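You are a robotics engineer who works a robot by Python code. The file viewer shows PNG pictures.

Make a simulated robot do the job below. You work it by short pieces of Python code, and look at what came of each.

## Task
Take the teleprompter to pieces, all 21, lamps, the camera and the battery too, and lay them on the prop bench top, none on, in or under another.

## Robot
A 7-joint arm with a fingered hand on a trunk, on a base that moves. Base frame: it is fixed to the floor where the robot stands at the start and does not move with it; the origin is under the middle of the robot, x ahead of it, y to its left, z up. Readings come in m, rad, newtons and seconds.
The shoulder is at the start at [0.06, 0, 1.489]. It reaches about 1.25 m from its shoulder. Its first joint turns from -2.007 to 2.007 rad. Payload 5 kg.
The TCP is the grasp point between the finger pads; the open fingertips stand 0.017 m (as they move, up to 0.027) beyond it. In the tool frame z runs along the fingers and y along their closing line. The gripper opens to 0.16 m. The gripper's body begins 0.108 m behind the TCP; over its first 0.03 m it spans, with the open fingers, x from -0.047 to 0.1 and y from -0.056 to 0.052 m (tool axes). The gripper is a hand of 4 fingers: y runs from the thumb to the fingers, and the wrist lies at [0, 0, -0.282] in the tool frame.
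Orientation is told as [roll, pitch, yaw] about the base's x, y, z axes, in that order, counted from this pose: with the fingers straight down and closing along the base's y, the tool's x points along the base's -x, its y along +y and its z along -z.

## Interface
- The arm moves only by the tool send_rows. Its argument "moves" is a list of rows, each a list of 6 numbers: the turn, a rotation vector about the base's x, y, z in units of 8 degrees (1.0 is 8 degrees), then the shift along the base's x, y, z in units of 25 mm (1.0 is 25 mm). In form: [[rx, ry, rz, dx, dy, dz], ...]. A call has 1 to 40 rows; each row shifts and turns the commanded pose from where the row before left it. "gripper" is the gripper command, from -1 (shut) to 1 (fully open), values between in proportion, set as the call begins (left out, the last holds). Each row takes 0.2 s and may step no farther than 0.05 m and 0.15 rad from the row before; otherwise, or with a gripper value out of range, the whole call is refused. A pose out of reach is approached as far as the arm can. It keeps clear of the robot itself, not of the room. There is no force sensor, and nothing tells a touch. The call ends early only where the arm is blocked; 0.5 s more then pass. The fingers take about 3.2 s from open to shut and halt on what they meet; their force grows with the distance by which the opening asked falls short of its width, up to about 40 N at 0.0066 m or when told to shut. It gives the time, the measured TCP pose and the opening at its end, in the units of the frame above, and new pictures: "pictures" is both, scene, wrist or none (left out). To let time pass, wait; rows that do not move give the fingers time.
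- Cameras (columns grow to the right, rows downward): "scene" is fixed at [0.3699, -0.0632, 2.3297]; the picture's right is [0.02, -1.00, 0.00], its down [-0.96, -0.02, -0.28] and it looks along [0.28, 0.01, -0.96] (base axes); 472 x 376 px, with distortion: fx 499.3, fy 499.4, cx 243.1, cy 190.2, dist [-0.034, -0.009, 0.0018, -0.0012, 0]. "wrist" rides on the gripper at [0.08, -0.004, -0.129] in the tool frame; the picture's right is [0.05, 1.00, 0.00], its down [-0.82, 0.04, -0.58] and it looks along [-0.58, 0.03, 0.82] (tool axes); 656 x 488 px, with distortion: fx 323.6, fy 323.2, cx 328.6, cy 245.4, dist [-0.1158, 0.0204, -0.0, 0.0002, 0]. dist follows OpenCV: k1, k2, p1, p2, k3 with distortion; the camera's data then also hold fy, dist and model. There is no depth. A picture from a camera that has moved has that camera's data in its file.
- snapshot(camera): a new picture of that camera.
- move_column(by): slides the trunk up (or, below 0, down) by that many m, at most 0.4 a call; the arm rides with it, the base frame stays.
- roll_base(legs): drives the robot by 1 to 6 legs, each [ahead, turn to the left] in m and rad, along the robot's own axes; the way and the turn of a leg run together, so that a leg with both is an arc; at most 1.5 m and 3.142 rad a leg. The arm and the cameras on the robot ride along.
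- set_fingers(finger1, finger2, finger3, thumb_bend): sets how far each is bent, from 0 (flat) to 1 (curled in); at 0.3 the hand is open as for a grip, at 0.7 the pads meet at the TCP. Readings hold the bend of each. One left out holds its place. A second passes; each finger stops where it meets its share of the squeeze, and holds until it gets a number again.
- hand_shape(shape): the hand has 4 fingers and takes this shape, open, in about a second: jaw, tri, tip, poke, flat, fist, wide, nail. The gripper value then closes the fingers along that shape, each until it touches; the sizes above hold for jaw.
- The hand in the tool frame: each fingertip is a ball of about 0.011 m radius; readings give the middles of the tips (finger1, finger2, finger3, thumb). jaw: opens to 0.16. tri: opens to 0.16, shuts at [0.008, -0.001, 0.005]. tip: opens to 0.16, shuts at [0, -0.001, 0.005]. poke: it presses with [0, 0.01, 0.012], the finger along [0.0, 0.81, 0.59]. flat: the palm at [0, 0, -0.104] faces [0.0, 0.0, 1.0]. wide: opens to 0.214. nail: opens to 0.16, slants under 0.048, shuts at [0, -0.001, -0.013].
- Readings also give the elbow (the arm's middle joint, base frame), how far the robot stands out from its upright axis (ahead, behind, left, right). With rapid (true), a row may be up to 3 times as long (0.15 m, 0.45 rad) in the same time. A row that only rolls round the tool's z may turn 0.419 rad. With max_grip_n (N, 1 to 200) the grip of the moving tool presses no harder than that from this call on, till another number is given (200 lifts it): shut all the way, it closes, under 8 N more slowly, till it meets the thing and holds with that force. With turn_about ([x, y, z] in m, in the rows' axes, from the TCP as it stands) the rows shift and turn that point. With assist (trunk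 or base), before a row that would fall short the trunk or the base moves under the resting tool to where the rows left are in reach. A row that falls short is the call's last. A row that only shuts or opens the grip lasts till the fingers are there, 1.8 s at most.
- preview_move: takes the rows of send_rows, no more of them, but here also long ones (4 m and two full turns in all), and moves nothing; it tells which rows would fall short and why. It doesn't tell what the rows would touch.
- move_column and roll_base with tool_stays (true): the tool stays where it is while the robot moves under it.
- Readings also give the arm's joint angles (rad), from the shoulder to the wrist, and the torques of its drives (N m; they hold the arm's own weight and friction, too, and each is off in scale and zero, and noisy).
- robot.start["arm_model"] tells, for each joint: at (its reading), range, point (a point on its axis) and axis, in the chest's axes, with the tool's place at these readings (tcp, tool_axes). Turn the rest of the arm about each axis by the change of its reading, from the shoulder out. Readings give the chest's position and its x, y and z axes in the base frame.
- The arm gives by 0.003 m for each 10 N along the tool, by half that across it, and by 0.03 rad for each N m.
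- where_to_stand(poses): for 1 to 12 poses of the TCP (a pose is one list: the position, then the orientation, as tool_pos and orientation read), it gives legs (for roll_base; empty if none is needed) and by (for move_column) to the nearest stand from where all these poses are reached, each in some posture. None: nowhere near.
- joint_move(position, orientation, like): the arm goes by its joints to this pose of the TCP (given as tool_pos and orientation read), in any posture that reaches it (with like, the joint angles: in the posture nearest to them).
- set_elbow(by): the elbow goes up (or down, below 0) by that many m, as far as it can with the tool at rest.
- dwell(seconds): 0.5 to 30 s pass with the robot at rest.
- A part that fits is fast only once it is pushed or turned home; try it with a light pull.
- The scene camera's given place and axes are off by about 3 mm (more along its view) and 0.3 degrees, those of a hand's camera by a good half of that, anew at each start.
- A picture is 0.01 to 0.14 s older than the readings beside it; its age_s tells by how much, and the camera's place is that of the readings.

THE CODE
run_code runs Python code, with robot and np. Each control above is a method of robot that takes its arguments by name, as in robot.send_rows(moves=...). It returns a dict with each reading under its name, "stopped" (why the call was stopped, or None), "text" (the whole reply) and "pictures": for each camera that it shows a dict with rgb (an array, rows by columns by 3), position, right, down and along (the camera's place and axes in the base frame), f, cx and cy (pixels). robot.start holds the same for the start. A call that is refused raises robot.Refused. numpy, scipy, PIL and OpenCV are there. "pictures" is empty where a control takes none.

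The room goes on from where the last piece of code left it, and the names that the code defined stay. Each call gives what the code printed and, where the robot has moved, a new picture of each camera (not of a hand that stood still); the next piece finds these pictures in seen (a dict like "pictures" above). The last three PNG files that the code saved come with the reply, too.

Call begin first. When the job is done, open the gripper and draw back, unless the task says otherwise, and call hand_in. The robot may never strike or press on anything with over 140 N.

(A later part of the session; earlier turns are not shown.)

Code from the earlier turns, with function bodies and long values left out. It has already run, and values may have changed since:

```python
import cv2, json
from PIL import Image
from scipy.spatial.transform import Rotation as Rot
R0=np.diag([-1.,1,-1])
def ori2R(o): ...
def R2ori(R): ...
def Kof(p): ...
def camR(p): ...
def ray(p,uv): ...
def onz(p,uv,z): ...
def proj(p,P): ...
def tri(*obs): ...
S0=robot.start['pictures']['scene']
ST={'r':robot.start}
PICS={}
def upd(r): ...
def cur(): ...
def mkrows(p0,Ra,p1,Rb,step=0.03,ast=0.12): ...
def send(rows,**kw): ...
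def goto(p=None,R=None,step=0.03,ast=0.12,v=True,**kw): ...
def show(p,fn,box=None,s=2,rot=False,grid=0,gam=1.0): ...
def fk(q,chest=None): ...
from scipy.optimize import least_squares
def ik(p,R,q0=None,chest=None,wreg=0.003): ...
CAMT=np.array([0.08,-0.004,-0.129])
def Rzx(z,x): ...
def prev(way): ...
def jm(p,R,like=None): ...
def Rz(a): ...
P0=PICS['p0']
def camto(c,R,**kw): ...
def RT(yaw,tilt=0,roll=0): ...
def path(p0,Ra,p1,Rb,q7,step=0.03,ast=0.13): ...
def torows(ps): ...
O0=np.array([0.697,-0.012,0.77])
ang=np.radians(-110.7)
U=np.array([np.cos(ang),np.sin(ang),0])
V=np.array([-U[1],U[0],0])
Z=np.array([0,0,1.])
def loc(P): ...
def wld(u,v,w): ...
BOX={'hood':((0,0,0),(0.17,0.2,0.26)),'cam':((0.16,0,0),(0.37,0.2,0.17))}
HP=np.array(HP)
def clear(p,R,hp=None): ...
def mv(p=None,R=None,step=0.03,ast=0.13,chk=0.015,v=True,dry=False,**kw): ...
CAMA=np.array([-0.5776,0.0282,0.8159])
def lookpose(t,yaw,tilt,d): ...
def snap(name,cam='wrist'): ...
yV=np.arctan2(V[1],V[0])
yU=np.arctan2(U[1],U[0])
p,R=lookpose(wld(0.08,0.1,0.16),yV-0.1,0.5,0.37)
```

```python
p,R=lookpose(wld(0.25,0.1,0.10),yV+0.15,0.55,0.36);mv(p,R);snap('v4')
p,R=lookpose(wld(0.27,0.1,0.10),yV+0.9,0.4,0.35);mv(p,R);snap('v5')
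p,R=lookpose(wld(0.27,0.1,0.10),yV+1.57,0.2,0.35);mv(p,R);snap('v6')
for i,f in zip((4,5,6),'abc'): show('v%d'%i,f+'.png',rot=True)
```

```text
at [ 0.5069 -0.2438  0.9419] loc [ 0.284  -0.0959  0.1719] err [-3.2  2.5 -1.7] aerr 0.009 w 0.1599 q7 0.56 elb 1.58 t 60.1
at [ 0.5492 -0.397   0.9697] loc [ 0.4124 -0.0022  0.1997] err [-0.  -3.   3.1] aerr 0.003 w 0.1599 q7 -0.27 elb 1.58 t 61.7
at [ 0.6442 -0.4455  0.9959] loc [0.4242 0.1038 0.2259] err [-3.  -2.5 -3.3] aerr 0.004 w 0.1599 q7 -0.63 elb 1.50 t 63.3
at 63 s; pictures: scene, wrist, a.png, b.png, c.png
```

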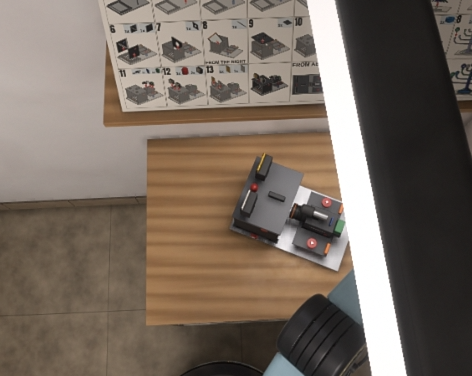

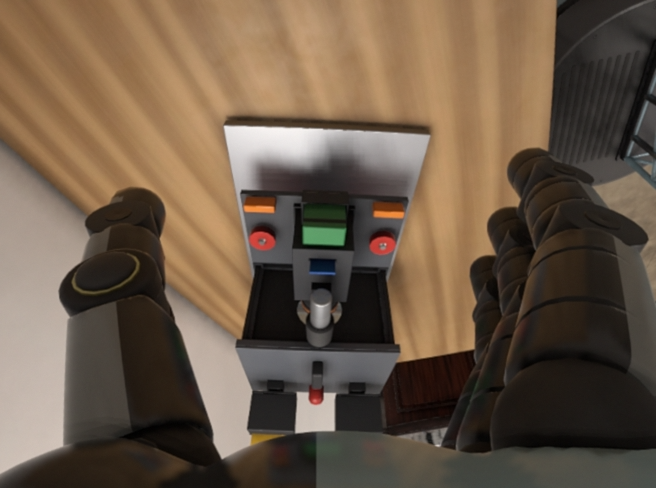

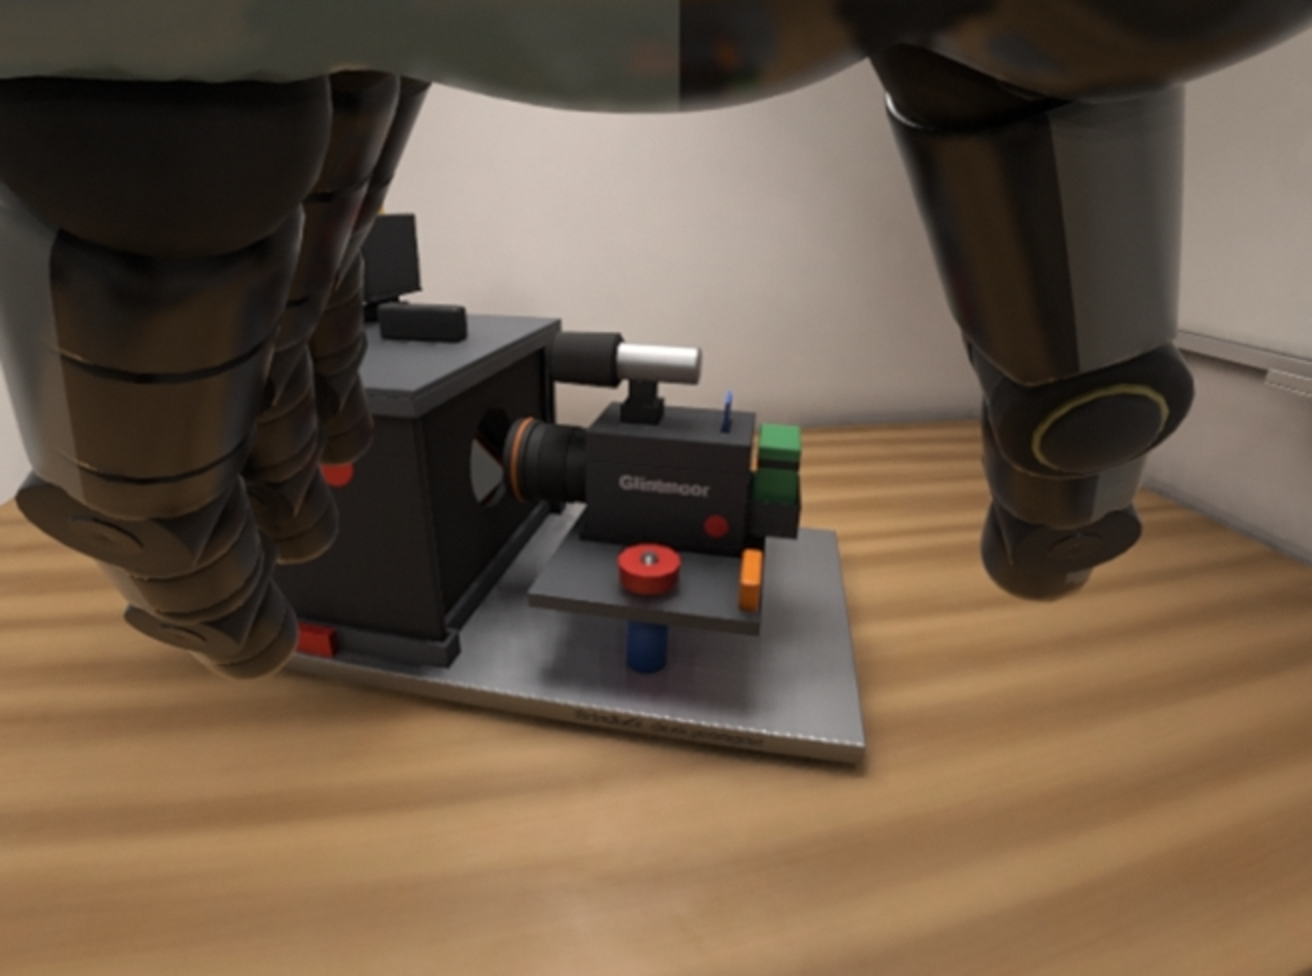

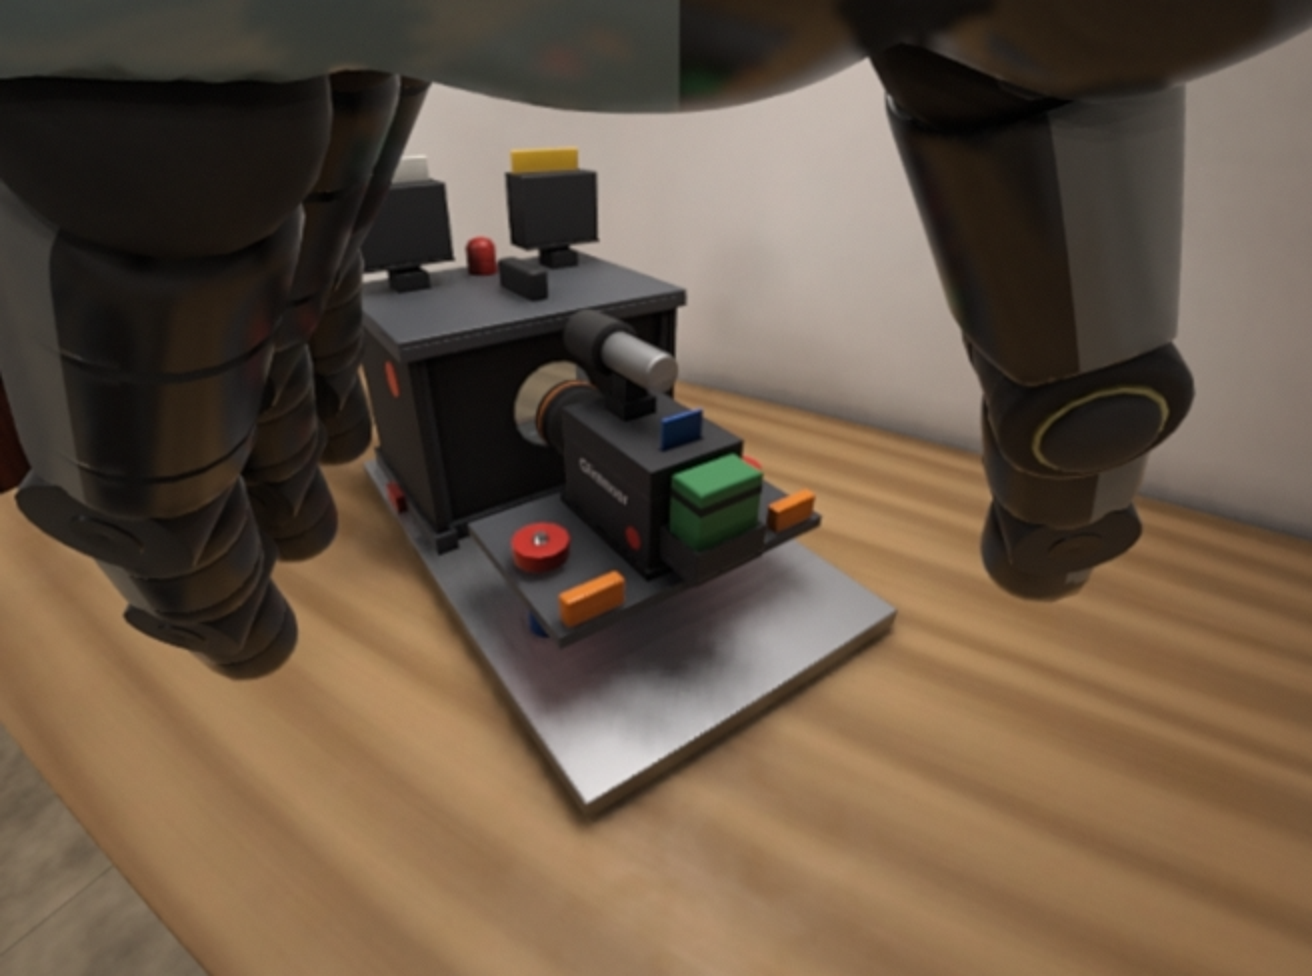

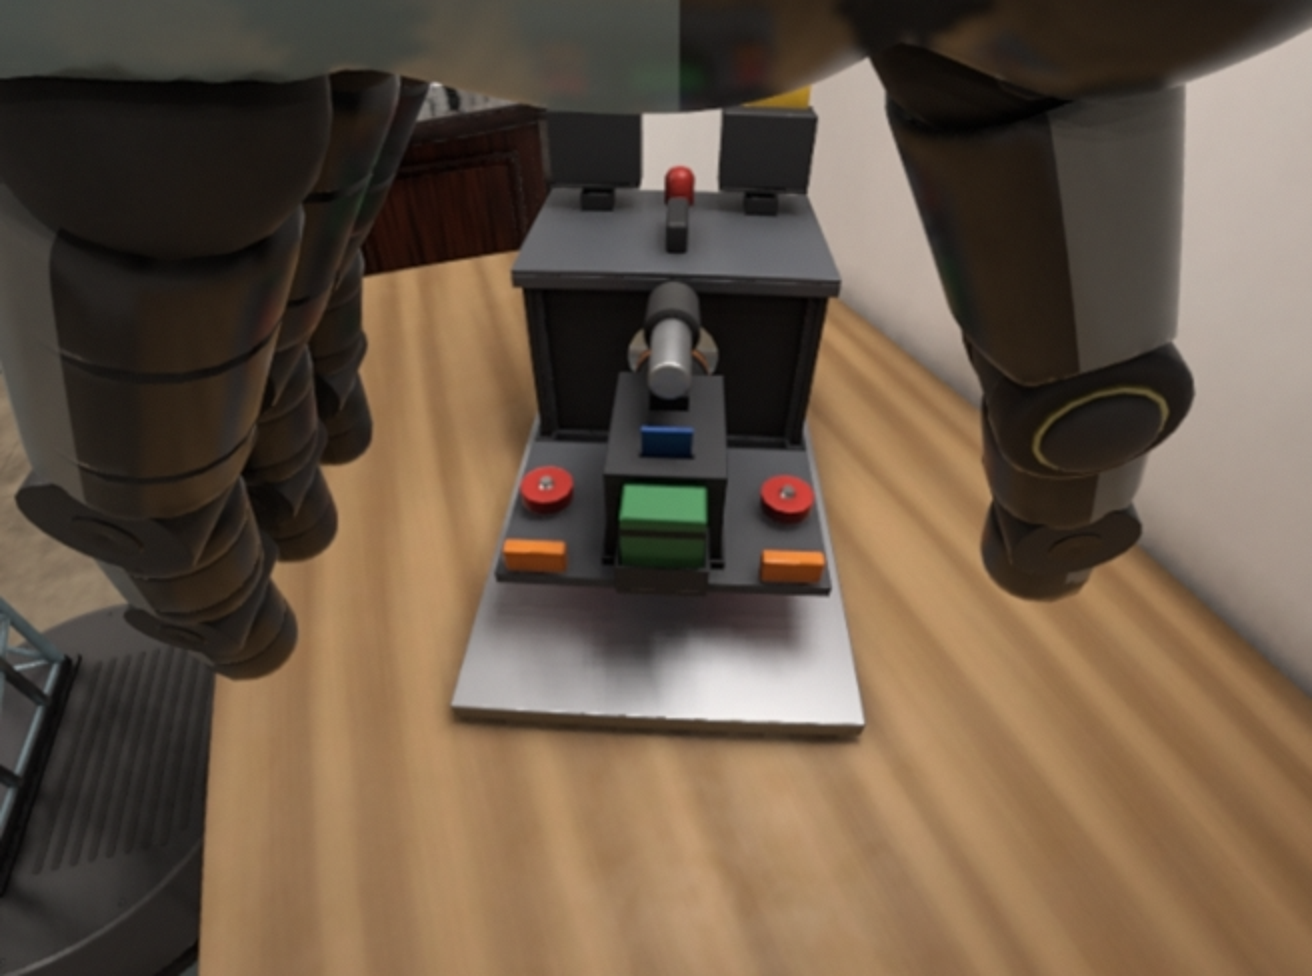

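```python
def rr(X,Y):return (655.25-X/2,487.25-Y/2)
def nr(X,Y):return (X/2-.25,Y/2-.25)
OB={'Bn0':dict(v1=(822,708),v2=(733,768),v3=(524,808),d=(483,387)),
'Bf0':dict(v1=(459,692),v2=(502,611)),
'Bn1':dict(v2=(962,540),v3=(1135,771),v4=(865,748),v5=(587,806),v6=(453,707),d=(896,558)),
'Bf1':dict(v4=(836,532),v5=(896,610),v6=(864,725),d=(990,318)),
'Rn0':dict(v1=(841,473),v2=(747,541),v3=(519,570),d=(441,335)),
'Rf0':dict(v1=(454,458),v2=(500,431),v3=(555,415)),
'Rn1':dict(v2=(886,453),v3=(851,567),v4=(413,396),v5=(402,346),v6=(513,271),d=(679,435)),
'Rf1':dict(v3=(765,416),v4=(560,320),v5=(685,290),v6=(839,282),d=(808,130)),
'pn':dict(v3=(972,657),v4=(649,558),v5=(541,538),v6=(546,482),d=(817,459)),
'pf':dict(v6=(788,492),d=(887,283)),
'Yf':dict(v1=(481,283),v2=(536,297),v3=(590,297),v5=(577,148)),
'Yn':dict(v1=(590,283),v2=(598,307),v5=(511,151)),
'Wf':dict(v1=(717,289),v2=(682,325),v3=(582,339),d=(498,178),v5=(427,155)),
'Wn':dict(v1=(827,293),v2=(774,344),v3=(577,371),d=(451,290)),
'Pn0':dict(v3=(889,706),v4=(530,594),v5=(467,524),d=(732,457)),
'Pn1':dict(v3=(1067,696),v4=(760,622),v5=(560,636),v6=(497,571),d=(866,512)),
'Pf1':dict(v5=(821,515),v6=(831,583)),
'Bb':dict(v4=(863,766),v5=(588,822),v3=(1131,783),v6=(455,716)),
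}
def uvof(k,xy): return nr(*xy) if k=='d' else rr(*xy)
HE=np.zeros(6)
def cor(p,he=None,dx=None):
    he=HE if he is None else he
    q=dict(p);Rc=camR(p);pos=np.array(p['position'],float)+Rc@he[:3];Rc=Rc@Rot.from_rotvec(he[3:]).as_matrix()
    if dx is not None: pos=pos+dx[:3];Rc=Rot.from_rotvec(dx[3:]).as_matrix()@Rc
    q['position']=pos;q['right'],q['down'],q['along']=Rc.T;return q
names=list(OB);views=['v1','v2','v3','v4','v5','v6','d']
X0=[]
for n in names:
    x,e=tri(*[(PICS[k],uvof(k,xy)) for k,xy in OB[n].items()]);X0.append(x);print(n,x,e)
def res(z):
    he=z[:6];D=z[6:6+6*len(views)].reshape(-1,6);X=z[6+6*len(views):].reshape(-1,3)
    cams={k:cor(PICS[k],he,D[i]) for i,k in enumerate(views)};out=[]
    for n,x in zip(names,X):
        for k,xy in OB[n].items(): out+=list((proj(cams[k],x)[0]-uvof(k,xy))/0.6)
    return np.r_[out,he[:3]/0.002,he[3:]/0.004,(D[:,:3]/0.0005).ravel(),(D[:,3:]/0.0015).ravel()]
s=least_squares(res,np.r_[np.zeros(6+6*len(views)),np.ravel(X0)],x_scale=0.001,loss='soft_l1')
z=s.x;print('he',z[:6]);DV=z[6:6+6*len(views)].reshape(-1,6);print(DV);XB=dict(zip(names,z[6+6*len(views):].reshape(-1,3)));print(np.std(s.fun[:-48]))
for n in names:print(n,XB[n],loc(XB[n]))
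```

```text
Bn0 [ 0.6915 -0.0199  0.7922] [0.0013, 0.0022, 0.0012, 0.0014]
Bf0 [ 0.8939 -0.0985  0.7862] [0.0002, 0.0002]
Bn1 [ 0.5648 -0.3559  0.789 ] [0.0032, 0.0004, 0.0015, 0.0005, 0.0013, 0.0031]
Bf1 [ 0.7679 -0.4321  0.7909] [0.0008, 0.0008, 0.0018, 0.0025]
Rn0 [ 0.6987 -0.0292  0.9363] [0.0009, 0.0012, 0.001, 0.0017]
Rf0 [ 0.8813 -0.0995  0.9353] [0.0009, 0.0014, 0.0007]
Rn1 [ 0.6464 -0.1666  0.9355] [0.0014, 0.0009, 0.0009, 0.0014, 0.001, 0.0016]
Rf1 [ 0.8298 -0.2366  0.9369] [0.0029, 0.0017, 0.0005, 0.0013, 0.0033]
pn [ 0.6399 -0.2685  0.8538] [0.0011, 0.001, 0.0005, 0.0015, 0.0024]
pf [ 0.7693 -0.3168  0.8543] [0.002, 0.002]
Yf [ 0.8605 -0.1189  1.02  ] [0.001, 0.0018, 0.0003, 0.0008]
Yn [ 0.8089 -0.1008  1.0207] [0.0012, 0.0012, 0.0005]
Wf [ 0.7517 -0.0773  1.0209] [0.0, 0.0017, 0.0007, 0.0018, 0.0008]
Wn [ 0.7006 -0.0587  1.0208] [0.0005, 0.0007, 0.0005, 0.0008]
Pn0 [ 0.6405 -0.2105  0.8382] [0.0004, 0.0004, 0.0012, 0.0016]
Pn1 [ 0.6028 -0.3124  0.8382] [0.0017, 0.0007, 0.0003, 0.0012, 0.0028]
Pf1 [ 0.7663 -0.3745  0.8396] [0.0011, 0.0011]
Bb [ 0.5631 -0.3563  0.7802] [0.0008, 0.0008, 0.0004, 0.0005]
he [ 0.0003  0.0006  0.001  -0.0022 -0.0012  0.0016]
[[-0.0003 -0.0001 -0.0001  0.0001  0.0002 -0.0007]
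 [ 0.      0.0002  0.0006 -0.001  -0.0012  0.0014]
 [ 0.      0.0001  0.0002 -0.0008  0.0005  0.0004]
 [-0.0001 -0.0001 -0.0002  0.0014  0.0005 -0.001 ]
 [ 0.      0.0002  0.0001 -0.0005 -0.0003  0.0013]
 [ 0.0002 -0.0002 -0.0001 -0.0008 -0.0008 -0.0003]
 [ 0.0001 -0.0001 -0.0002 -0.0002  0.0003 -0.0026]]
0.735672341701481
Bn0 [ 0.6915 -0.0203  0.7935] [ 0.0097 -0.0022  0.0235]
Bf0 [ 0.8927 -0.0964  0.791 ] [0.0098 0.2129 0.021 ]
Bn1 [ 0.5652 -0.3551  0.7916] [ 0.3676 -0.0021  0.0216]
Bf1 [ 0.7659 -0.4312  0.7933] [0.3678 0.2126 0.0233]
Rn0 [ 0.6985 -0.0299  0.9376] [0.0162 0.0077 0.1676]
Rf0 [ 0.8807 -0.0994  0.9375] [0.0168 0.2027 0.1675]
Rn1 [ 0.6465 -0.1668  0.9368] [0.1627 0.0075 0.1668]
Rf1 [ 0.829  -0.2369  0.938 ] [0.1637 0.203  0.168 ]
pn [ 0.6398 -0.2681  0.8552] [0.2598 0.037  0.0852]
pf [ 0.7676 -0.317   0.8555] [0.2604 0.1739 0.0855]
Yf [ 0.8601 -0.119   1.0216] [0.0424 0.1904 0.2516]
Yn [ 0.8087 -0.1007  1.0222] [0.0435 0.1359 0.2522]
Wf [ 0.7511 -0.0777  1.022 ] [0.0423 0.0738 0.252 ]
Wn [ 0.7002 -0.0591  1.0219] [0.0429 0.0197 0.2519]
Pn0 [ 0.64   -0.2104  0.8402] [0.2057 0.0168 0.0702]
Pn1 [ 0.6027 -0.3119  0.8399] [0.3139 0.0178 0.0699]
Pf1 [ 0.7668 -0.3737  0.8407] [0.3137 0.1932 0.0707]
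Bb [ 0.564  -0.3556  0.7816] [ 0.3685 -0.0029  0.0116]
at 63 s; pictures: none, as the robot has not moved
```

```python
HE=z[:6].copy()
O0=wld(0.0098,0.1053,0.0105);ZB=O0[2];print(O0)
BOX={'hood':((0,-0.108,0),(0.16,0.108,0.245)),'cam':((0.15,-0.108,0),(0.36,0.108,0.17))}
CAM={k:cor(PICS[k],HE,DV[i]) for i,k in enumerate(views)}
def snap(name,cam='wrist'):
    r=robot.snapshot(camera=cam); p=dict(r['pictures'][cam]); p['tp'],p['tR']=cur(); PICS[name]=p
    CAM[name]=cor(p) if cam=='wrist' else p; return CAM[name]
def T(**o):
    x,e=tri(*[(CAM[k],uvof(k,xy)) for k,xy in o.items()]);return np.round(loc(x)*1000,1),e
def onpl(c,uv,ax,val):
    o,d=ray(c,uv);n=[U,V,Z][ax];t=(val-(o-O0)@n)/(d@n);return loc(o+d*t)
def Q(k,xy,ax,val): return np.round(onpl(CAM[k],uvof(k,xy),ax,val/1000)*1000,1)
print('lampN back top near',T(v2=(803,370),v3=(634,404),d=(498,323)))
print('lampN back top far',T(v3=(629,369),v5=(444,182),d=(550,205)))
print('lampN back bot near',T(v2=(794,467),v3=(632,517)))
print('lampF back top near',T(v2=(629,329),v3=(628,336),v5=(518,176),d=(600,101)))
print('lampF back top far',T(v5=(596,172),v3=(627,321),v4=(415,215)))
print('lampF back bot far',T(v5=(598,240),v4=(420,291),v6=(809,193)))
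for n,xy in dict(a=(474,314),b=(480,412),c=(705,321),d=(702,421),e=(832,326),f=(823,426),g=(521,438),h=(566,440),i=(521,419),gelbot=(494,407)).items(): print('v1',n,Q('v1',xy,0,28))
print('tally top',T(v1=(650,395),v2=(640,415),v5=(480,236),v6=(679,166)), [Q('v1',xy,0,42) for xy in[(629,430),(670,430),(650,440)]])
print('tally dome c',T(v1=(650,415),v2=(640,433),v5=(480,250),v6=(679,180),d=(551,184)))
print('handle',[Q('v3',xy,1,-6) for xy in [(672,444),(761,444),(673,474),(760,474)]],[Q('v6',xy,0,127) for xy in [(666,226),(688,226),(666,251),(688,251)]])
print('mic',[Q('v4',xy,1,0) for xy in [(552,355),(620,333),(618,387),(698,347),(697,383),(630,382),(658,382)]],T(v4=(698,365),v5=(661,373),v6=(669,378)))
print('card',T(v5=(661,419),v6=(641,428),d=(911,391),v4=(727,397)),T(v5=(701,409),v6=(693,429),d=(931,355),v4=(731,390)))
print('batt',T(v5=(701,499),v6=(621,513),v4=(801,449),d=(957,429)),T(v5=(762,476),v6=(706,515),v4=(801,426),d=(976,372)),T(v5=(672,475),v6=(624,485),v4=(760,447),d=(927,418)))
print('camera top',T(v5=(648,472),v6=(605,476),v4=(752,445),d=(917,427)),T(v5=(742,442),v6=(727,478),v4=(756,413),d=(948,343)),T(v5=(563,406),v6=(619,373),v4=(586,434),v3=(884,549)))
print('pocket',[Q('v4',xy,1,-22) for xy in [(750,502),(799,505),(797,538),(749,535)]])
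print('lens',[Q('v4',xy,1,0) for xy in [(528,418),(522,502),(586,428),(515,460)]])
print('ring',[Q('v4',xy,1,-68.5) for xy in [(618,562),(680,566),(619,581),(679,584)]],'spacer',[Q('v4',xy,1,-68.5) for xy in [(626,660),(666,662)]])
print('orange',T(v5=(560,603),v6=(503,551),v4=(759,581),d=(876,506)),T(v5=(624,581),v6=(566,553),v4=(762,551),d=(891,465)),Q('v4',(740,579),1,-84))
```

```text
[ 0.792  -0.0584  0.7805]
lampN back top near (array([ 54.8, -89.1, 227.6]), [0.0013, 0.0015, 0.0006])
lampN back top far (array([ 54.6, -28.7, 226.4]), [0.0003, 0.0004, 0.0005])
lampN back bot near (array([ 55.1, -89.3, 176.9]), [0.0011, 0.0011])
lampF back top near (array([ 55. ,  26.4, 227.7]), [0.0014, 0.0022, 0.0018, 0.0008])
lampF back top far (array([ 56. ,  86.7, 226.1]), [0.0005, 0.0004, 0.0008])
lampF back bot far (array([ 51.3,  91. , 175.1]), [0.0003, 0.0003, 0.0002])
v1 a [ 28.   88.3 226.3]
v1 b [ 28.   88.7 175.3]
v1 c [ 28.  -26.5 226.1]
v1 d [ 28.  -27.8 174.8]
v1 e [ 28.  -88.9 226.5]
v1 f [ 28.  -90.7 174.9]
v1 g [ 28.   67.4 161.6]
v1 h [ 28.   43.3 161.4]
v1 i [ 28.   66.9 172.2]
v1 gelbot [ 28.   81.  178.3]
tally top (array([ 35.9,  -0.2, 185.5]), [0.0001, 0.0003, 0.0004, 0.0005]) [array([ 42. ,  11. , 163.6]), array([ 42. , -11.4, 164.6]), array([ 42. ,  -0.6, 158.3])]
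tally dome c (array([ 34.8,  -0.4, 175.3]), [0.0005, 0.0009, 0.0002, 0.0005, 0.0008])
handle [array([ 79.6,  -6. , 178. ]), array([129.1,  -6. , 178.2]), array([ 80.9,  -6. , 159.8]), array([130.4,  -6. , 159.9])] [array([127. ,  -6.6, 176.4]), array([127. ,   6.8, 176.8]), array([127. ,  -6.2, 160.4]), array([127. ,   7.4, 160.9])]
mic [array([180.5,   0. , 154.7]), array([218.5,  -0. , 168.7]), array([217.6,  -0. , 139.3]), array([260.2,   0. , 163.9]), array([260.6,  -0. , 144.7]), array([224.3,   0. , 142.5]), array([239.6,   0. , 143.7])] (array([260.5,  -0.5, 154.4]), [0.0002, 0.0005, 0.0004])
card (array([276.7, -13.3, 138.9]), [0.0008, 0.0017, 0.0037, 0.0031]) (array([278. ,  11.1, 138.5]), [0.0004, 0.0007, 0.0012, 0.0008])
batt (array([317.7, -19.8, 119.4]), [0.0016, 0.0017, 0.0005, 0.0008]) (array([317.3,  18.7, 119.2]), [0.0024, 0.0019, 0.0013, 0.001]) (array([296.9, -20.4, 119.1]), [0.0007, 0.0011, 0.0001, 0.0015])
camera top (array([292.4, -29.6, 121.8]), [0.001, 0.0018, 0.0012, 0.0011]) (array([292. ,  28.5, 121.4]), [0.0006, 0.0001, 0.0011, 0.0008]) (array([205.5, -27.7, 121.1]), [0.0007, 0.002, 0.0019, 0.0025])
pocket [array([294.3, -22. ,  88.7]), array([319.8, -22. ,  89.7]), array([320.9, -22. ,  70.4]), array([295.5, -22. ,  69.2])]
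lens [array([164.8,  -0. , 117.3]), array([158.2,  -0. ,  63.6]), array([199.3,  -0. , 114.2]), array([155.4,  -0. ,  90.6])]
ring [array([234.4, -68.5,  70.9]), array([264.7, -68.5,  72.7]), array([234.9, -68.5,  60.1]), array([264.7, -68.5,  62.6])] spacer [array([238.8, -68.5,  12.1]), array([260. , -68.5,  14.4])]
orange (array([302.3, -82.7,  76.5]), [0.0023, 0.0018, 0.0013, 0.0004]) (array([302.4, -50.4,  74.7]), [0.0009, 0.0009, 0.001, 0.0007]) [293.8 -84.   78.7]
at 63 s; pictures: none, as the robot has not moved
```

```python
mv([0.58,-0.35,1.1],RT(yV+1.57,0.0))
Rh=Rzx([0.8,0.6,0],[0,0,1])
mv([0.62,0.0,1.2],RT(np.pi,-0.8))
mv([0.62,0.15,1.55],Rh)
ZERO=[[0.0]*6]
def grip(g,n=None,maxn=None):
    kw={} if maxn is None else {'max_grip_n':maxn}
    r=upd(robot.send_rows(moves=ZERO*(n or 1),gripper=float(g),**kw));return r
def shape(s): return upd(robot.hand_shape(shape=s))
tiles=[];TIPS={}
for sh in ['tip','nail','jaw']:
    r=shape(sh)
    for g in [1,0,-0.4,-0.6,-0.8,-1]:
        r=grip(g,2,10);TIPS[sh,g]=r['fingertips']
        print(sh,g,r['gripper_width'],r['bend'],r['fingertips'],r['clock'])
        if g in(-0.4,-1):
            p=snap('h','scene');c=proj(p,cur()[0]-0.06*cur()[1][:,2])[0].astype(int)
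            tiles.append(cv2.resize(p['rgb'][c[1]-75:c[1]+75,c[0]-75:c[0]+75],(450,450),interpolation=cv2.INTER_CUBIC))
            snap('h_%s%d'%(sh,g*-10))
Image.fromarray(np.vstack([np.hstack(tiles[0::2]),np.hstack(tiles[1::2])])).save('a.png')
Image.fromarray(np.vstack([np.hstack([PICS['h_%s%d'%(s,g)]['rgb'][100:,130:530] for s in['tip','nail','jaw']]) for g in(4,10)])).save('b.png')
```

```text
at [ 0.5821 -0.3471  1.1024] loc [ 0.3443 -0.0943  0.3219] err [2.1 2.9 2.4] aerr 0.005 w 0.1599 q7 -0.63 elb 1.58 t 65.0
at [0.6211 0.0003 1.1965] loc [ 0.0055 -0.1806  0.416 ] err [ 1.1  0.3 -3.5] aerr 0.001 w 0.1599 q7 -2.86 elb 1.33 t 72.6
at [0.6187 0.1495 1.5518] loc [-0.1332 -0.2356  0.7713] err [-1.3 -0.5  1.8] aerr 0.006 w 0.1599 q7 -3.01 elb 1.46 t 75.8
tip 1 0.1599 [0.02, 0.3, 0.02, 0.3] [[0.0301, 0.1245, -0.0153], [0.0005, 0.0902, 0.0058], [-0.03, 0.1253, -0.0156], [0.0001, -0.0934, 0.0046]] 77.9
tip 0 0.0783 [0.03, 0.52, 0.03, 0.49] [[0.0298, 0.1237, -0.0147], [-0.0004, 0.0465, 0.0057], [-0.0304, 0.1232, -0.014], [0.0006, -0.0543, 0.0039]] 80.4
tip -0.4 0.0478 [0.01, 0.58, 0.01, 0.58] [[0.0302, 0.1246, -0.0147], [0.0006, 0.0336, 0.0061], [-0.0299, 0.1249, -0.0146], [0.0003, -0.0365, 0.0044]] 81.9
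tip -0.6 0.0317 [0.02, 0.62, 0.02, 0.62] [[0.0303, 0.1239, -0.0149], [-0.001, 0.0255, 0.007], [-0.03, 0.1242, -0.0149], [-0.0003, -0.0277, 0.0038]] 83.6
tip -0.8 0.016 [0.05, 0.68, 0.05, 0.66] [[0.0297, 0.1183, -0.0094], [0.0011, 0.0148, 0.0049], [-0.0297, 0.1198, -0.0098], [-0.0003, -0.0199, 0.0041]] 84.9
tip -1 0.0 [0.07, 0.71, 0.07, 0.7] [[0.0302, 0.1183, -0.0087], [0.0, 0.0075, 0.006], [-0.0294, 0.1179, -0.0086], [0.0001, -0.0105, 0.0038]] 86.4
nail 1 0.1592 [0.02, 0.3, 0.02, 0.3] [[0.0297, 0.1229, -0.0133], [0.0001, 0.0894, 0.0064], [-0.0302, 0.1232, -0.0136], [-0.0003, -0.0931, 0.0042]] 87.9
nail 0 0.0777 [0.04, 0.51, 0.05, 0.5] [[0.0297, 0.1206, -0.0108], [-0.0003, 0.0477, 0.0059], [-0.0305, 0.1201, -0.011], [-0.0002, -0.0529, 0.0035]] 90.6
nail -0.4 0.0487 [0.02, 0.62, 0.05, 0.46] [[0.0297, 0.1248, -0.0145], [-0.0001, 0.0343, -0.0118], [-0.0299, 0.1189, -0.0102], [-0.0002, -0.0358, -0.0142]] 92.5
nail -0.6 0.0316 [0.02, 0.67, 0.03, 0.52] [[0.0299, 0.1231, -0.0124], [0.0, 0.026, -0.0118], [-0.0296, 0.1228, -0.0128], [0.0002, -0.0292, -0.014]] 94.2
nail -0.8 0.0155 [0.03, 0.71, 0.01, 0.57] [[0.0302, 0.1219, -0.0131], [-0.0002, 0.0189, -0.0123], [-0.0301, 0.1242, -0.0146], [0.0005, -0.0216, -0.0136]] 95.7
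nail -1 0.0 [0.09, 0.76, 0.09, 0.86] [[0.0306, 0.114, -0.006], [-0.0002, 0.0072, -0.0122], [-0.0298, 0.1159, -0.0066], [0.0007, -0.0108, -0.0141]] 97.2
jaw 1 0.1596 [0.3, 0.3, 0.3, 0.28] [[0.0303, 0.0895, 0.0062], [0.0001, 0.0911, 0.0061], [-0.0299, 0.0905, 0.006], [0.0, -0.0916, 0.0056]] 98.7
jaw 0 0.0805 [0.5, 0.5, 0.5, 0.5] [[0.0299, 0.0504, 0.0057], [-0.0004, 0.0506, 0.0056], [-0.0299, 0.0509, 0.0061], [-0.0001, -0.0534, 0.0027]] 101.5
jaw -0.4 0.0476 [0.58, 0.58, 0.58, 0.58] [[0.03, 0.034, 0.0054], [-0.0005, 0.0351, 0.0056], [-0.0299, 0.0354, 0.0065], [0.0004, -0.0361, 0.0036]] 103.2
jaw -0.6 0.0331 [0.62, 0.62, 0.62, 0.62] [[0.0298, 0.027, 0.0058], [0.0, 0.0269, 0.0062], [-0.0297, 0.0278, 0.0067], [0.0005, -0.0284, 0.0042]] 104.6
jaw -0.8 0.016 [0.66, 0.66, 0.66, 0.66] [[0.0296, 0.0186, 0.006], [0.0, 0.0181, 0.0066], [-0.029, 0.0193, 0.006], [-0.0001, -0.0213, 0.0035]] 106.0
jaw -1 0.0002 [0.73, 0.7, 0.73, 0.7] [[0.0298, 0.0034, 0.0042], [0.0003, 0.0116, 0.006], [-0.0296, 0.0036, 0.0039], [-0.0003, -0.0087, 0.003]] 107.5
at 108 s; pictures: scene, wrist, a.png, b.png
```

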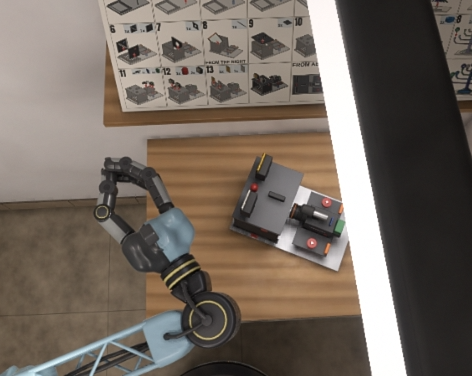

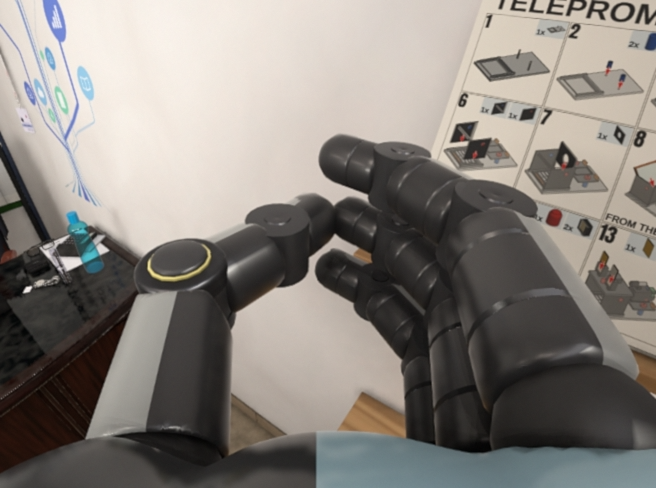

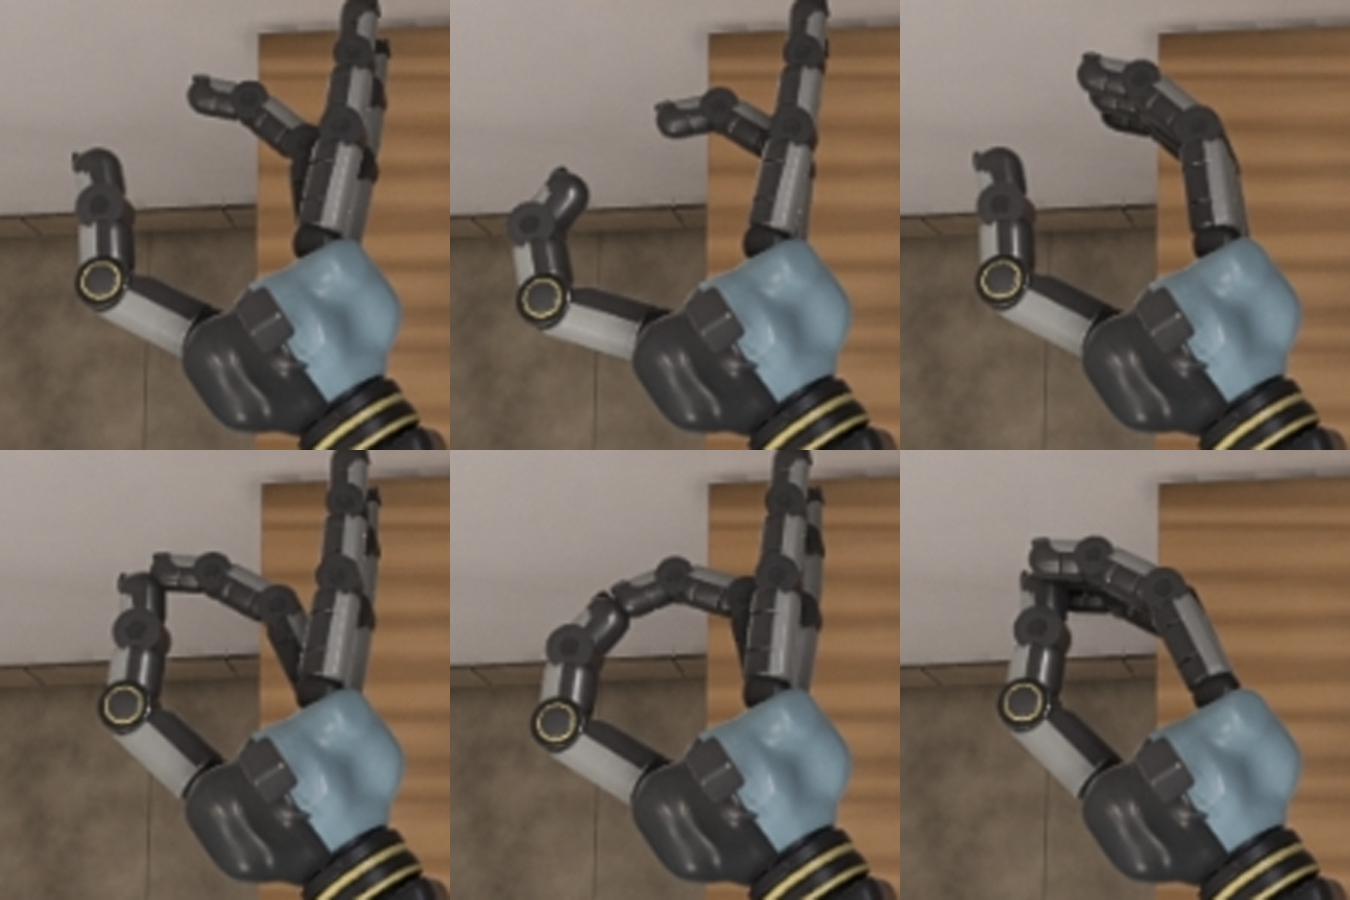

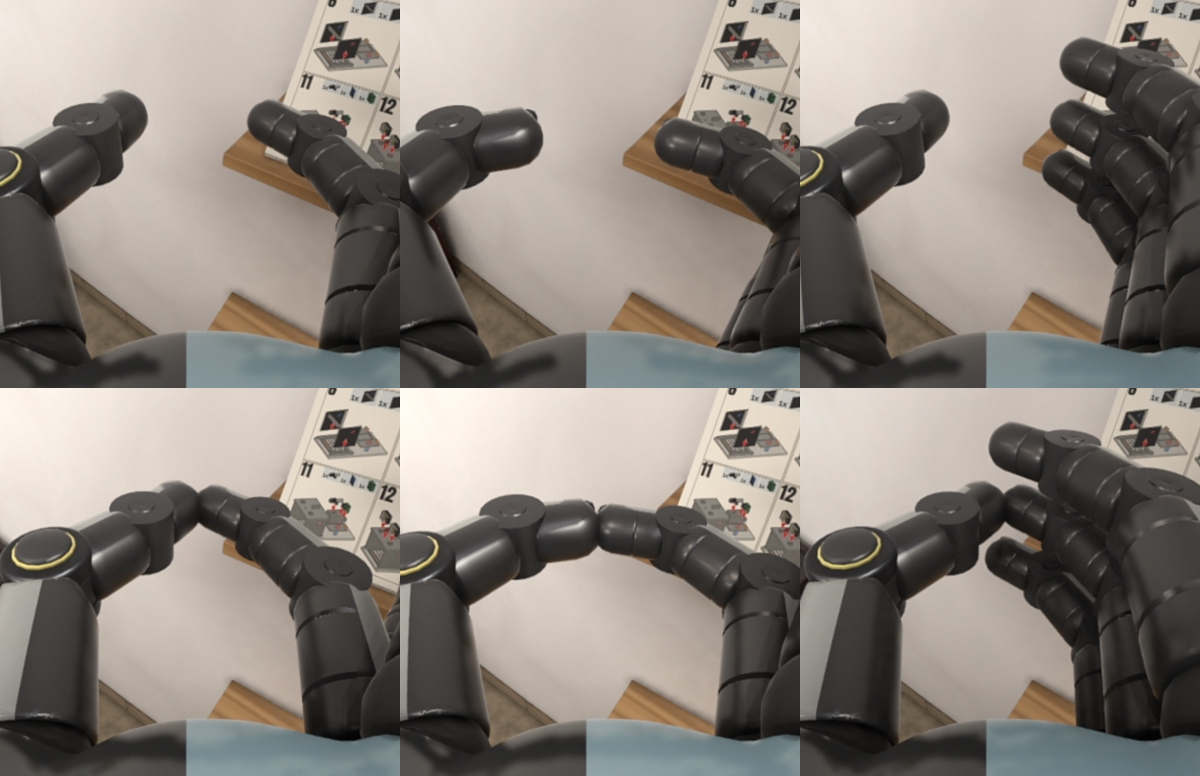

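```python
print(ST['r']['text'])
q0=np.array(ST['r']['joint angles'])
for yaw in (yV,yV+np.pi):
    pt=np.array([0.6,0.0,1.12]);Rt=RT(yaw,0)
    for qq in ([0,0.2,0,1.8,0,1.1,-2.5],[0,0.2,0,1.8,0,1.1,0.5]):
        q,e=ik(pt,Rt,qq);print(yaw,q,e)
```

```text
clock: 107.5
tool_pos: [0.619, 0.1499, 1.5515]
orientation: [-2.738, 1.568, 1.048]
gripper_width: 0.0002
shape: jaw
bend: [0.73, 0.7, 0.73, 0.7]
fingertips: [[0.0298, 0.0034, 0.0042], [0.0003, 0.0116, 0.006], [-0.0296, 0.0036, 0.0039], [-0.0003, -0.0087, 0.003]]
joint angles: [-1.244, 1.045, -2.194, 2.185, -0.752, -1.808, -3.012]
joint torques: [2.62, -25.17, -22.08, -13.99, 2.15, 0.55, -0.49]
elbow: [0.1847, 0.3868, 1.4617]
joints allow a turn about the tool's z of: [1.92, -0.175]
trunk travel left (down, up): [-0.545, 0.445]
robot x, y, heading: [-0.0406, -0.0017, -0.003]
stands out: [0.686, 0.31, 0.471, 0.35]
chest position: [-0.0407, -0.0002, 1.1909]
chest axes: [[1.0, -0.0025, -0.0001], [0.0025, 1.0, -0.0002], [0.0001, 0.0002, 1.0]]
-0.36128315516282633 [-0.1979  0.3148 -0.2327  1.9319  0.0916  0.9047 -1.2925] 6.335616658152981e-05
-0.36128315516282633 [ 0.2654  0.3212  0.3195  1.9319 -0.126   0.9073 -1.0953] 8.314586834443977e-05
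2.7803094984269667 [ 0.841   1.5702  2.0236  2.0177 -1.4006  1.9871 -2.982 ] 0.06340762950901377
2.7803094984269667 [-0.2211  0.3168 -0.2605  1.9316  0.1028  0.9056  1.8389] 7.003901476408187e-05
at 108 s; pictures: none, as the robot has not moved
```

```python
def canon(p,R,yaw):
    az=np.arctan2(p[1]-ST['r']['chest position'][1],p[0]-ST['r']['chest position'][0]-0.06)
    q7=-1.55-(yaw-az);q7=(q7+np.pi)%(2*np.pi)-np.pi
    return ik(np.array(p),R,[-az,0.3,0,1.9,0,0.9,q7])
def simj(q):
    q0=np.array(ST['r']['joint angles'])
    for s in np.linspace(0,1,9):
        a,Bm,pts=fk(q0+(q-q0)*s);print(round(s,2),a,'elb',pts[3],'wr',pts[5],round(min(clear(a,Bm).values()),3))
pt=np.array([0.55,0.1,1.2]);Rt=RT(0.3,0.3);q,e=canon(pt,Rt,0.3);print(q,e);simj(q)
```

```text
[-0.1754  0.0144 -0.0077  2.146   0.0634  0.6845 -1.7486] 2.2549726624600957e-05
0.0 [0.6197 0.1489 1.5509] elb [0.188  0.3853 1.4631] wr [ 0.3941 -0.0199  1.5504] 0.074
0.12 [0.7132 0.0167 1.4941] elb [0.2284 0.3282 1.5065] wr [ 0.4484 -0.0779  1.4771] 0.002
0.25 [ 0.7642 -0.0942  1.4099] elb [0.2523 0.2666 1.5455] wr [ 0.483  -0.1103  1.4077] -0.011
0.38 [ 0.7798 -0.1631  1.3141] elb [0.259  0.2045 1.5805] wr [ 0.505  -0.1161  1.3547] -0.012
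0.5 [ 0.7699 -0.1794  1.2265] elb [0.2489 0.1457 1.6118] wr [ 0.5192 -0.0995  1.327 ] 0.052
0.62 [ 0.7422 -0.1458  1.166 ] elb [0.2228 0.0938 1.6391] wr [ 0.5261 -0.0671  1.3287] 0.047
0.75 [ 0.6987 -0.0757  1.1439] elb [0.1823 0.0518 1.6619] wr [ 0.5231 -0.0252  1.3583] 0.057
0.88 [0.6361 0.0123 1.1593] elb [0.13   0.0227 1.6791] wr [0.5057 0.0224 1.4088] 0.138
1.0 [0.55 0.1  1.2 ] elb [0.069  0.0085 1.6895] wr [0.4705 0.0754 1.4691] 0.195
at 108 s; pictures: none, as the robot has not moved
```

```python
p0,Ra=cur()
goto([0.6,0.12,1.3],Ra);print(ST['r']['joint angles'],ST['r']['elbow'])
p0,Ra=cur()
prev([(p0,Ra@Rz(1.5)),(p0,Ra@Rz(3.0))])
```

```text
at [0.6106 0.1364 1.4205] err [ 10.6  16.4 120.5] aerr 0.007 w 0.0002 t 109.0
[-1.115, 1.293, -2.068, 2.389, -0.494, -2.014, -3.012] [0.2592, 0.4091, 1.3445]
7 every row is in reach
fingertips at the last pose, as now bent (base frame): [[0.614, 0.137, 1.391], [0.609, 0.149, 1.419], [0.609, 0.144, 1.45], [0.616, 0.132, 1.422]]
at 109 s; pictures: scene, wrist
```

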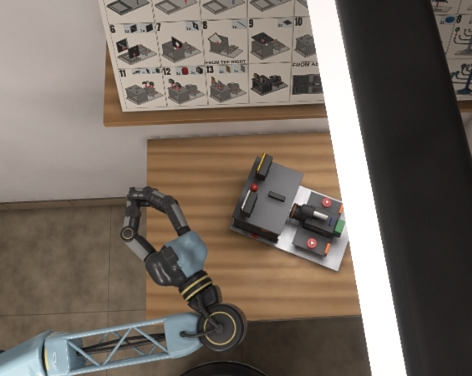

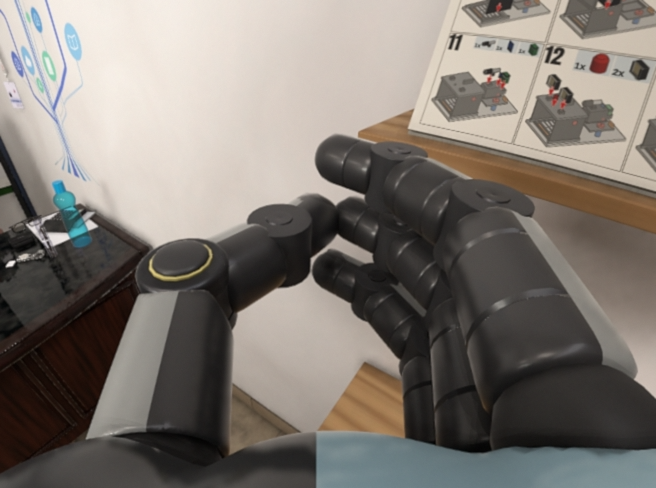

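```python
p0,Ra=cur()
goto(p0,Ra@Rz(1.5),ast=0.14);goto(p0,Ra@Rz(3.0),ast=0.14);print(ST['r']['joint angles'],ST['r']['elbow'])
r=upd(robot.set_elbow(by=0.25));print(r['joint angles'],r['elbow'])
prev([([0.6,0.1,1.2],RT(0.3,0.5))])
```

```text
at [0.6094 0.1342 1.4194] err [-1.2 -2.2 -1.1] aerr 0.003 w 0.0002 t 111.7
at [0.6106 0.1378 1.4223] err [0.  1.4 1.8] aerr 0.005 w 0.0002 t 114.3
[-1.628, 0.407, -1.934, 2.393, -0.911, -1.323, -0.777] [0.0476, 0.1829, 1.6529]
[-1.628, 0.408, -1.934, 2.393, -0.911, -1.323, -0.778] [0.0476, 0.1829, 1.6529]
3 every row is in reach
fingertips at the last pose, as now bent (base frame): [[0.576, 0.096, 1.182], [0.6, 0.112, 1.194], [0.627, 0.112, 1.211], [0.604, 0.094, 1.197]]
at 115 s; pictures: scene, wrist
```

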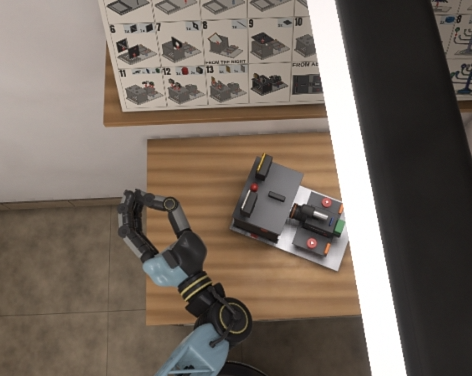

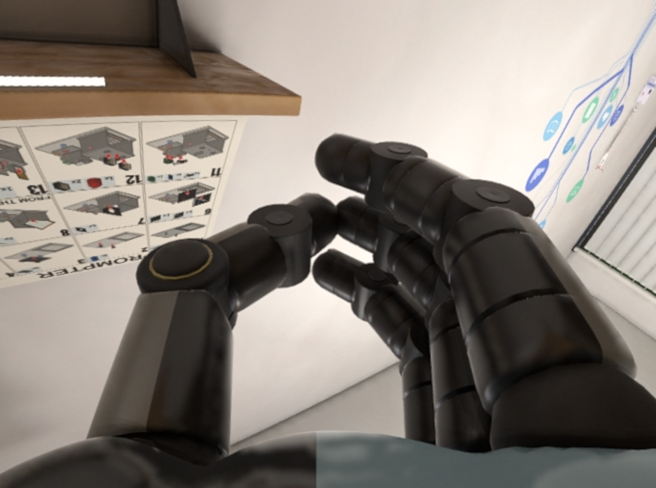

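```python
sh=snap('sh')
print('shelf corner bottom',tri((sh,(301,97)),(S0,(105.5,126.3))),'top',tri((sh,(301,115)),(S0,(103.5,123.5))))
print(onz(cor(P0),(300,379),1.39),onz(cor(P0),(460,373),1.39),onz(S0,(320,118.5),1.39))
pt=np.array([0.58,0.1,1.2]);Rt=RT(0.1,0.3);q,e=canon(pt,Rt,0.1);print(q,e);simj(q)
```

```text
shelf corner bottom (array([0.7685, 0.2215, 1.4032]), [0.0018, 0.0018]) top (array([0.7673, 0.2222, 1.4187]), [0.0007, 0.0007])
[0.7938 0.0268 1.39  ] [ 0.8073 -0.163   1.39  ] [ 0.8004 -0.2112  1.39  ]
[-0.1885  0.071   0.004   2.0782 -0.0416  0.6939 -1.4528] 1.7653415831698622e-05
0.0 [0.6098 0.1361 1.4219] elb [0.0482 0.1856 1.6542] wr [ 0.3834 -0.0314  1.42  ] 0.085
0.12 [0.6694 0.0969 1.3695] elb [0.0822 0.1667 1.6579] wr [ 0.4158 -0.0221  1.3985] 0.04
0.25 [0.7076 0.06   1.3175] elb [0.1081 0.143  1.6615] wr [ 0.4428 -0.0117  1.3818] 0.05
0.38 [0.7251 0.0314 1.2696] elb [0.1252 0.1166 1.6652] wr [0.4648 0.0006 1.3728] 0.092
0.5 [0.7239 0.0159 1.2293] elb [0.1337 0.0897 1.6691] wr [0.4818 0.0149 1.3733] 0.118
0.62 [0.7067 0.016  1.2001] elb [0.1339 0.0643 1.6731] wr [0.494  0.0311 1.3842] 0.129
0.75 [0.6758 0.0318 1.1849] elb [0.1266 0.0423 1.6772] wr [0.5009 0.049  1.4051] 0.138
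0.88 [0.6332 0.0611 1.185 ] elb [0.1131 0.0252 1.6812] wr [0.5021 0.069  1.4342] 0.151
1.0 [0.58 0.1  1.2 ] elb [0.095  0.0143 1.6849] wr [0.4972 0.0917 1.4691] 0.172
at 115 s; pictures: none, as the robot has not moved
```

```python
r=jm(pt,Rt,q)
shape('tip');r=grip(-0.1,3,12);print(r['fingertips'],r['gripper_width'])
```

```text
jm at [0.5806, 0.0989, 1.1994] [-0.001, -0.298, 0.103] [-0.279, 0.072, -0.091, 2.077, -0.031, 0.696, -1.466] elbow [0.0959, 0.015, 1.6854]
[[0.0297, 0.125, -0.015], [0.0002, 0.0462, 0.0055], [-0.0295, 0.1244, -0.0151], [0.0007, -0.0492, 0.0032]] 0.072
at 126 s; pictures: scene, wrist
```

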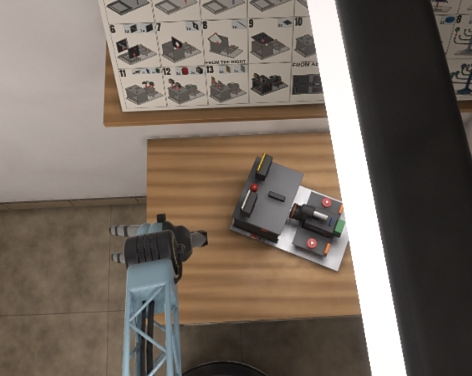

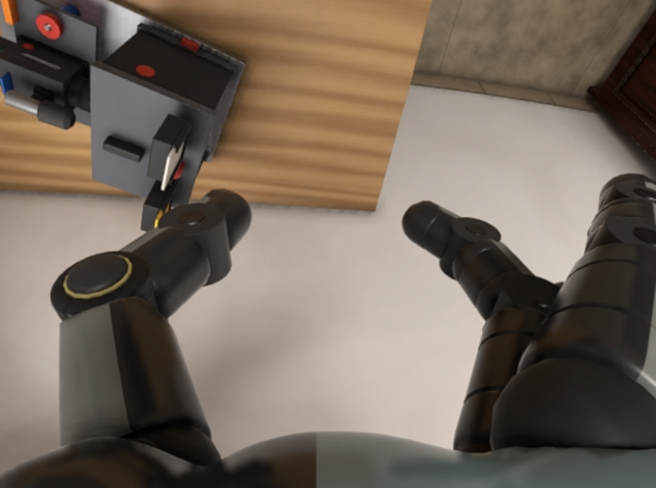

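```python
def shelfd(P): return np.linalg.norm(np.maximum(0,np.c_[0.765-P[:,0],P[:,1]-0.23,1.388-P[:,2]]),axis=1)
def armclear(q):
    a,Bm,pts=fk(q);P=np.array([pts[5]+(pts[3]-pts[5])*s for s in np.linspace(0,1,12)])
    return round(float(shelfd(P).min()-0.062),3)
def opts(p,R):
    out=[]
    az=np.arctan2(p[1]-0.282*R[1,2],p[0]-0.282*R[0,2]-0.02)
    for q7 in(-2.5,0,2.5):
        q,e=ik(np.array(p),R,[-az,0.4,0,1.7,0,0.9,q7],wreg=0.004)
        if e<0.002 and not any(np.abs(q-o).max()<0.5 for o in out): out.append(q);print('  q',np.round(q,2),'e %.4f'%e,'shelf',armclear(q),'elb',fk(q)[2][3])
def M(u,v,w): return wld(u/1000,v/1000,w/1000)
for v in(-58.5,58):
  for nm,R in [('camback',RT(yU+np.pi,0.785)),('camfront',RT(yU,-0.785))]:
    print(v,nm);opts(M(33,v,305),R)
```

```text
-58.5 camback
  q [ 1.11  0.97  1.14  1.72 -0.1   0.78 -2.98] e 0.0002 shelf 0.089 elb [ 0.2396 -0.3614  1.4579]
  q [ 0.32  0.62 -0.08  1.72 -2.17 -1.1  -0.63] e 0.0002 shelf 0.089 elb [ 0.3242 -0.1064  1.5724]
  q [0.58 0.63 0.28 1.72 0.78 0.97 2.63] e 0.0001 shelf 0.089 elb [ 0.2991 -0.1711  1.5682]
-58.5 camfront
  q [ 0.36  0.62 -0.02  1.72  0.95  1.08 -0.61] e 0.0001 shelf 0.089 elb [ 0.3198 -0.1174  1.5726]
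  q [ 1.17  1.11  1.31  1.72 -0.37  0.82  0.37] e 0.0002 shelf 0.089 elb [ 0.2323 -0.3996  1.4044]
58 camback
  q [ 0.93  1.09  1.07  1.33 -0.14  0.97 -2.98] e 0.0002 shelf 0.039 elb [ 0.3187 -0.3408  1.4019]
  q [ 0.24  0.83 -0.23  1.33 -2.12 -1.27 -0.51] e 0.0002 shelf 0.029 elb [ 0.4002 -0.1041  1.4971]
  q [0.54 0.83 0.29 1.33 0.66 1.09 2.81] e 0.0001 shelf 0.03 elb [ 0.3639 -0.1969  1.4948]
58 camfront
  q [ 0.38  0.82  0.01  1.33  0.86  1.18 -0.44] e 0.0002 shelf 0.029 elb [ 0.3829 -0.1468  1.5008]
  q [ 0.94  1.1   1.09  1.33 -0.16  0.98  0.18] e 0.0002 shelf 0.04 elb [ 0.3178 -0.3444  1.3972]
at 126 s; pictures: none, as the robot has not moved
```

```python
MOD={'gelN':(31,35,-85.5,-31.5,178,241.5),'gelF':(31,35,31,85,178,241.5),'lampN':(28,55,-89.5,-27.5,175.5,226.5),'lampF':(28,55,27,89,175.5,226.5),
'roof':(6.7,153.5,-97.7,97.7,147,157),'handle':(80,130,-6.5,6.5,157,177),'tally':(24,46,-11,11,157,186),'base':(0,358,-107.5,107.5,0,12),
'cam':(205,292,-29,29,60,121.5),'batt':(297,317.5,-20,20,73,119.3),'card':(276,279,-12.5,12.5,121.5,139),'mic':(218,260.5,-9.5,9.5,145,164),'foam':(180,218,-15,15,139.4,169.4),'plate':(196,304,-88,88,53.7,59.7)}
def boxedges(b):
    c=np.array([[b[i],b[2+j],b[4+k]] for i in(0,1) for j in(0,1) for k in(0,1)],float)
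    return [(c[a],c[d]) for a in range(8) for d in range(a+1,8) if bin(a^d).count('1')==1]
def ov(k,fn,keys=None,box=None,s=4,rot=True,pts=None,gam=0.7,segs=None):
    c=CAM[k];im=(255*(c['rgb']/255.)**gam).astype(np.uint8)
    keys=list(MOD) if keys is None else keys
    S=[(M(*a),M(*b)) for n in keys for a,b in boxedges(MOD[n])]+(segs or [])
    if box is None:
        uv=proj(c,[x for e in S for x in e]+(pts or []));box=(max(0,int(uv[:,0].min())-25),max(0,int(uv[:,1].min())-25),min(im.shape[1],int(uv[:,0].max())+25),min(im.shape[0],int(uv[:,1].max())+25))
    x0,y0,x1,y1=box;s=min(s,1200/(x1-x0),1000/(y1-y0))
    o=cv2.resize(im[y0:y1,x0:x1],None,fx=s,fy=s,interpolation=cv2.INTER_CUBIC)
    tf=lambda uv:((uv-[x0,y0]+0.5)*s-0.5)
    for a,b in S:
        uv=tf(proj(c,[a+(b-a)*t for t in np.linspace(0,1,6)]));cv2.polylines(o,[(uv*16).astype(np.int32)],False,(0,255,0),1,cv2.LINE_AA,4)
    for p in pts or []:
        uv=tf(proj(c,p)[0]);cv2.circle(o,tuple(int(x) for x in uv),3,(0,255,255),-1)
    if rot:o=np.ascontiguousarray(o[::-1,::-1])
    if fn: Image.fromarray(o).save(fn)
    return o
ov('v3','a.png',['gelN','gelF','lampN','handle'],s=6);ov('v2','b.png',['gelN','gelF','lampN','lampF','tally'],s=6);ov('v4','c.png',['cam','batt','card','mic','foam','plate'],s=6)
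```

```text
at 126 s; pictures: a.png, b.png, c.png
```

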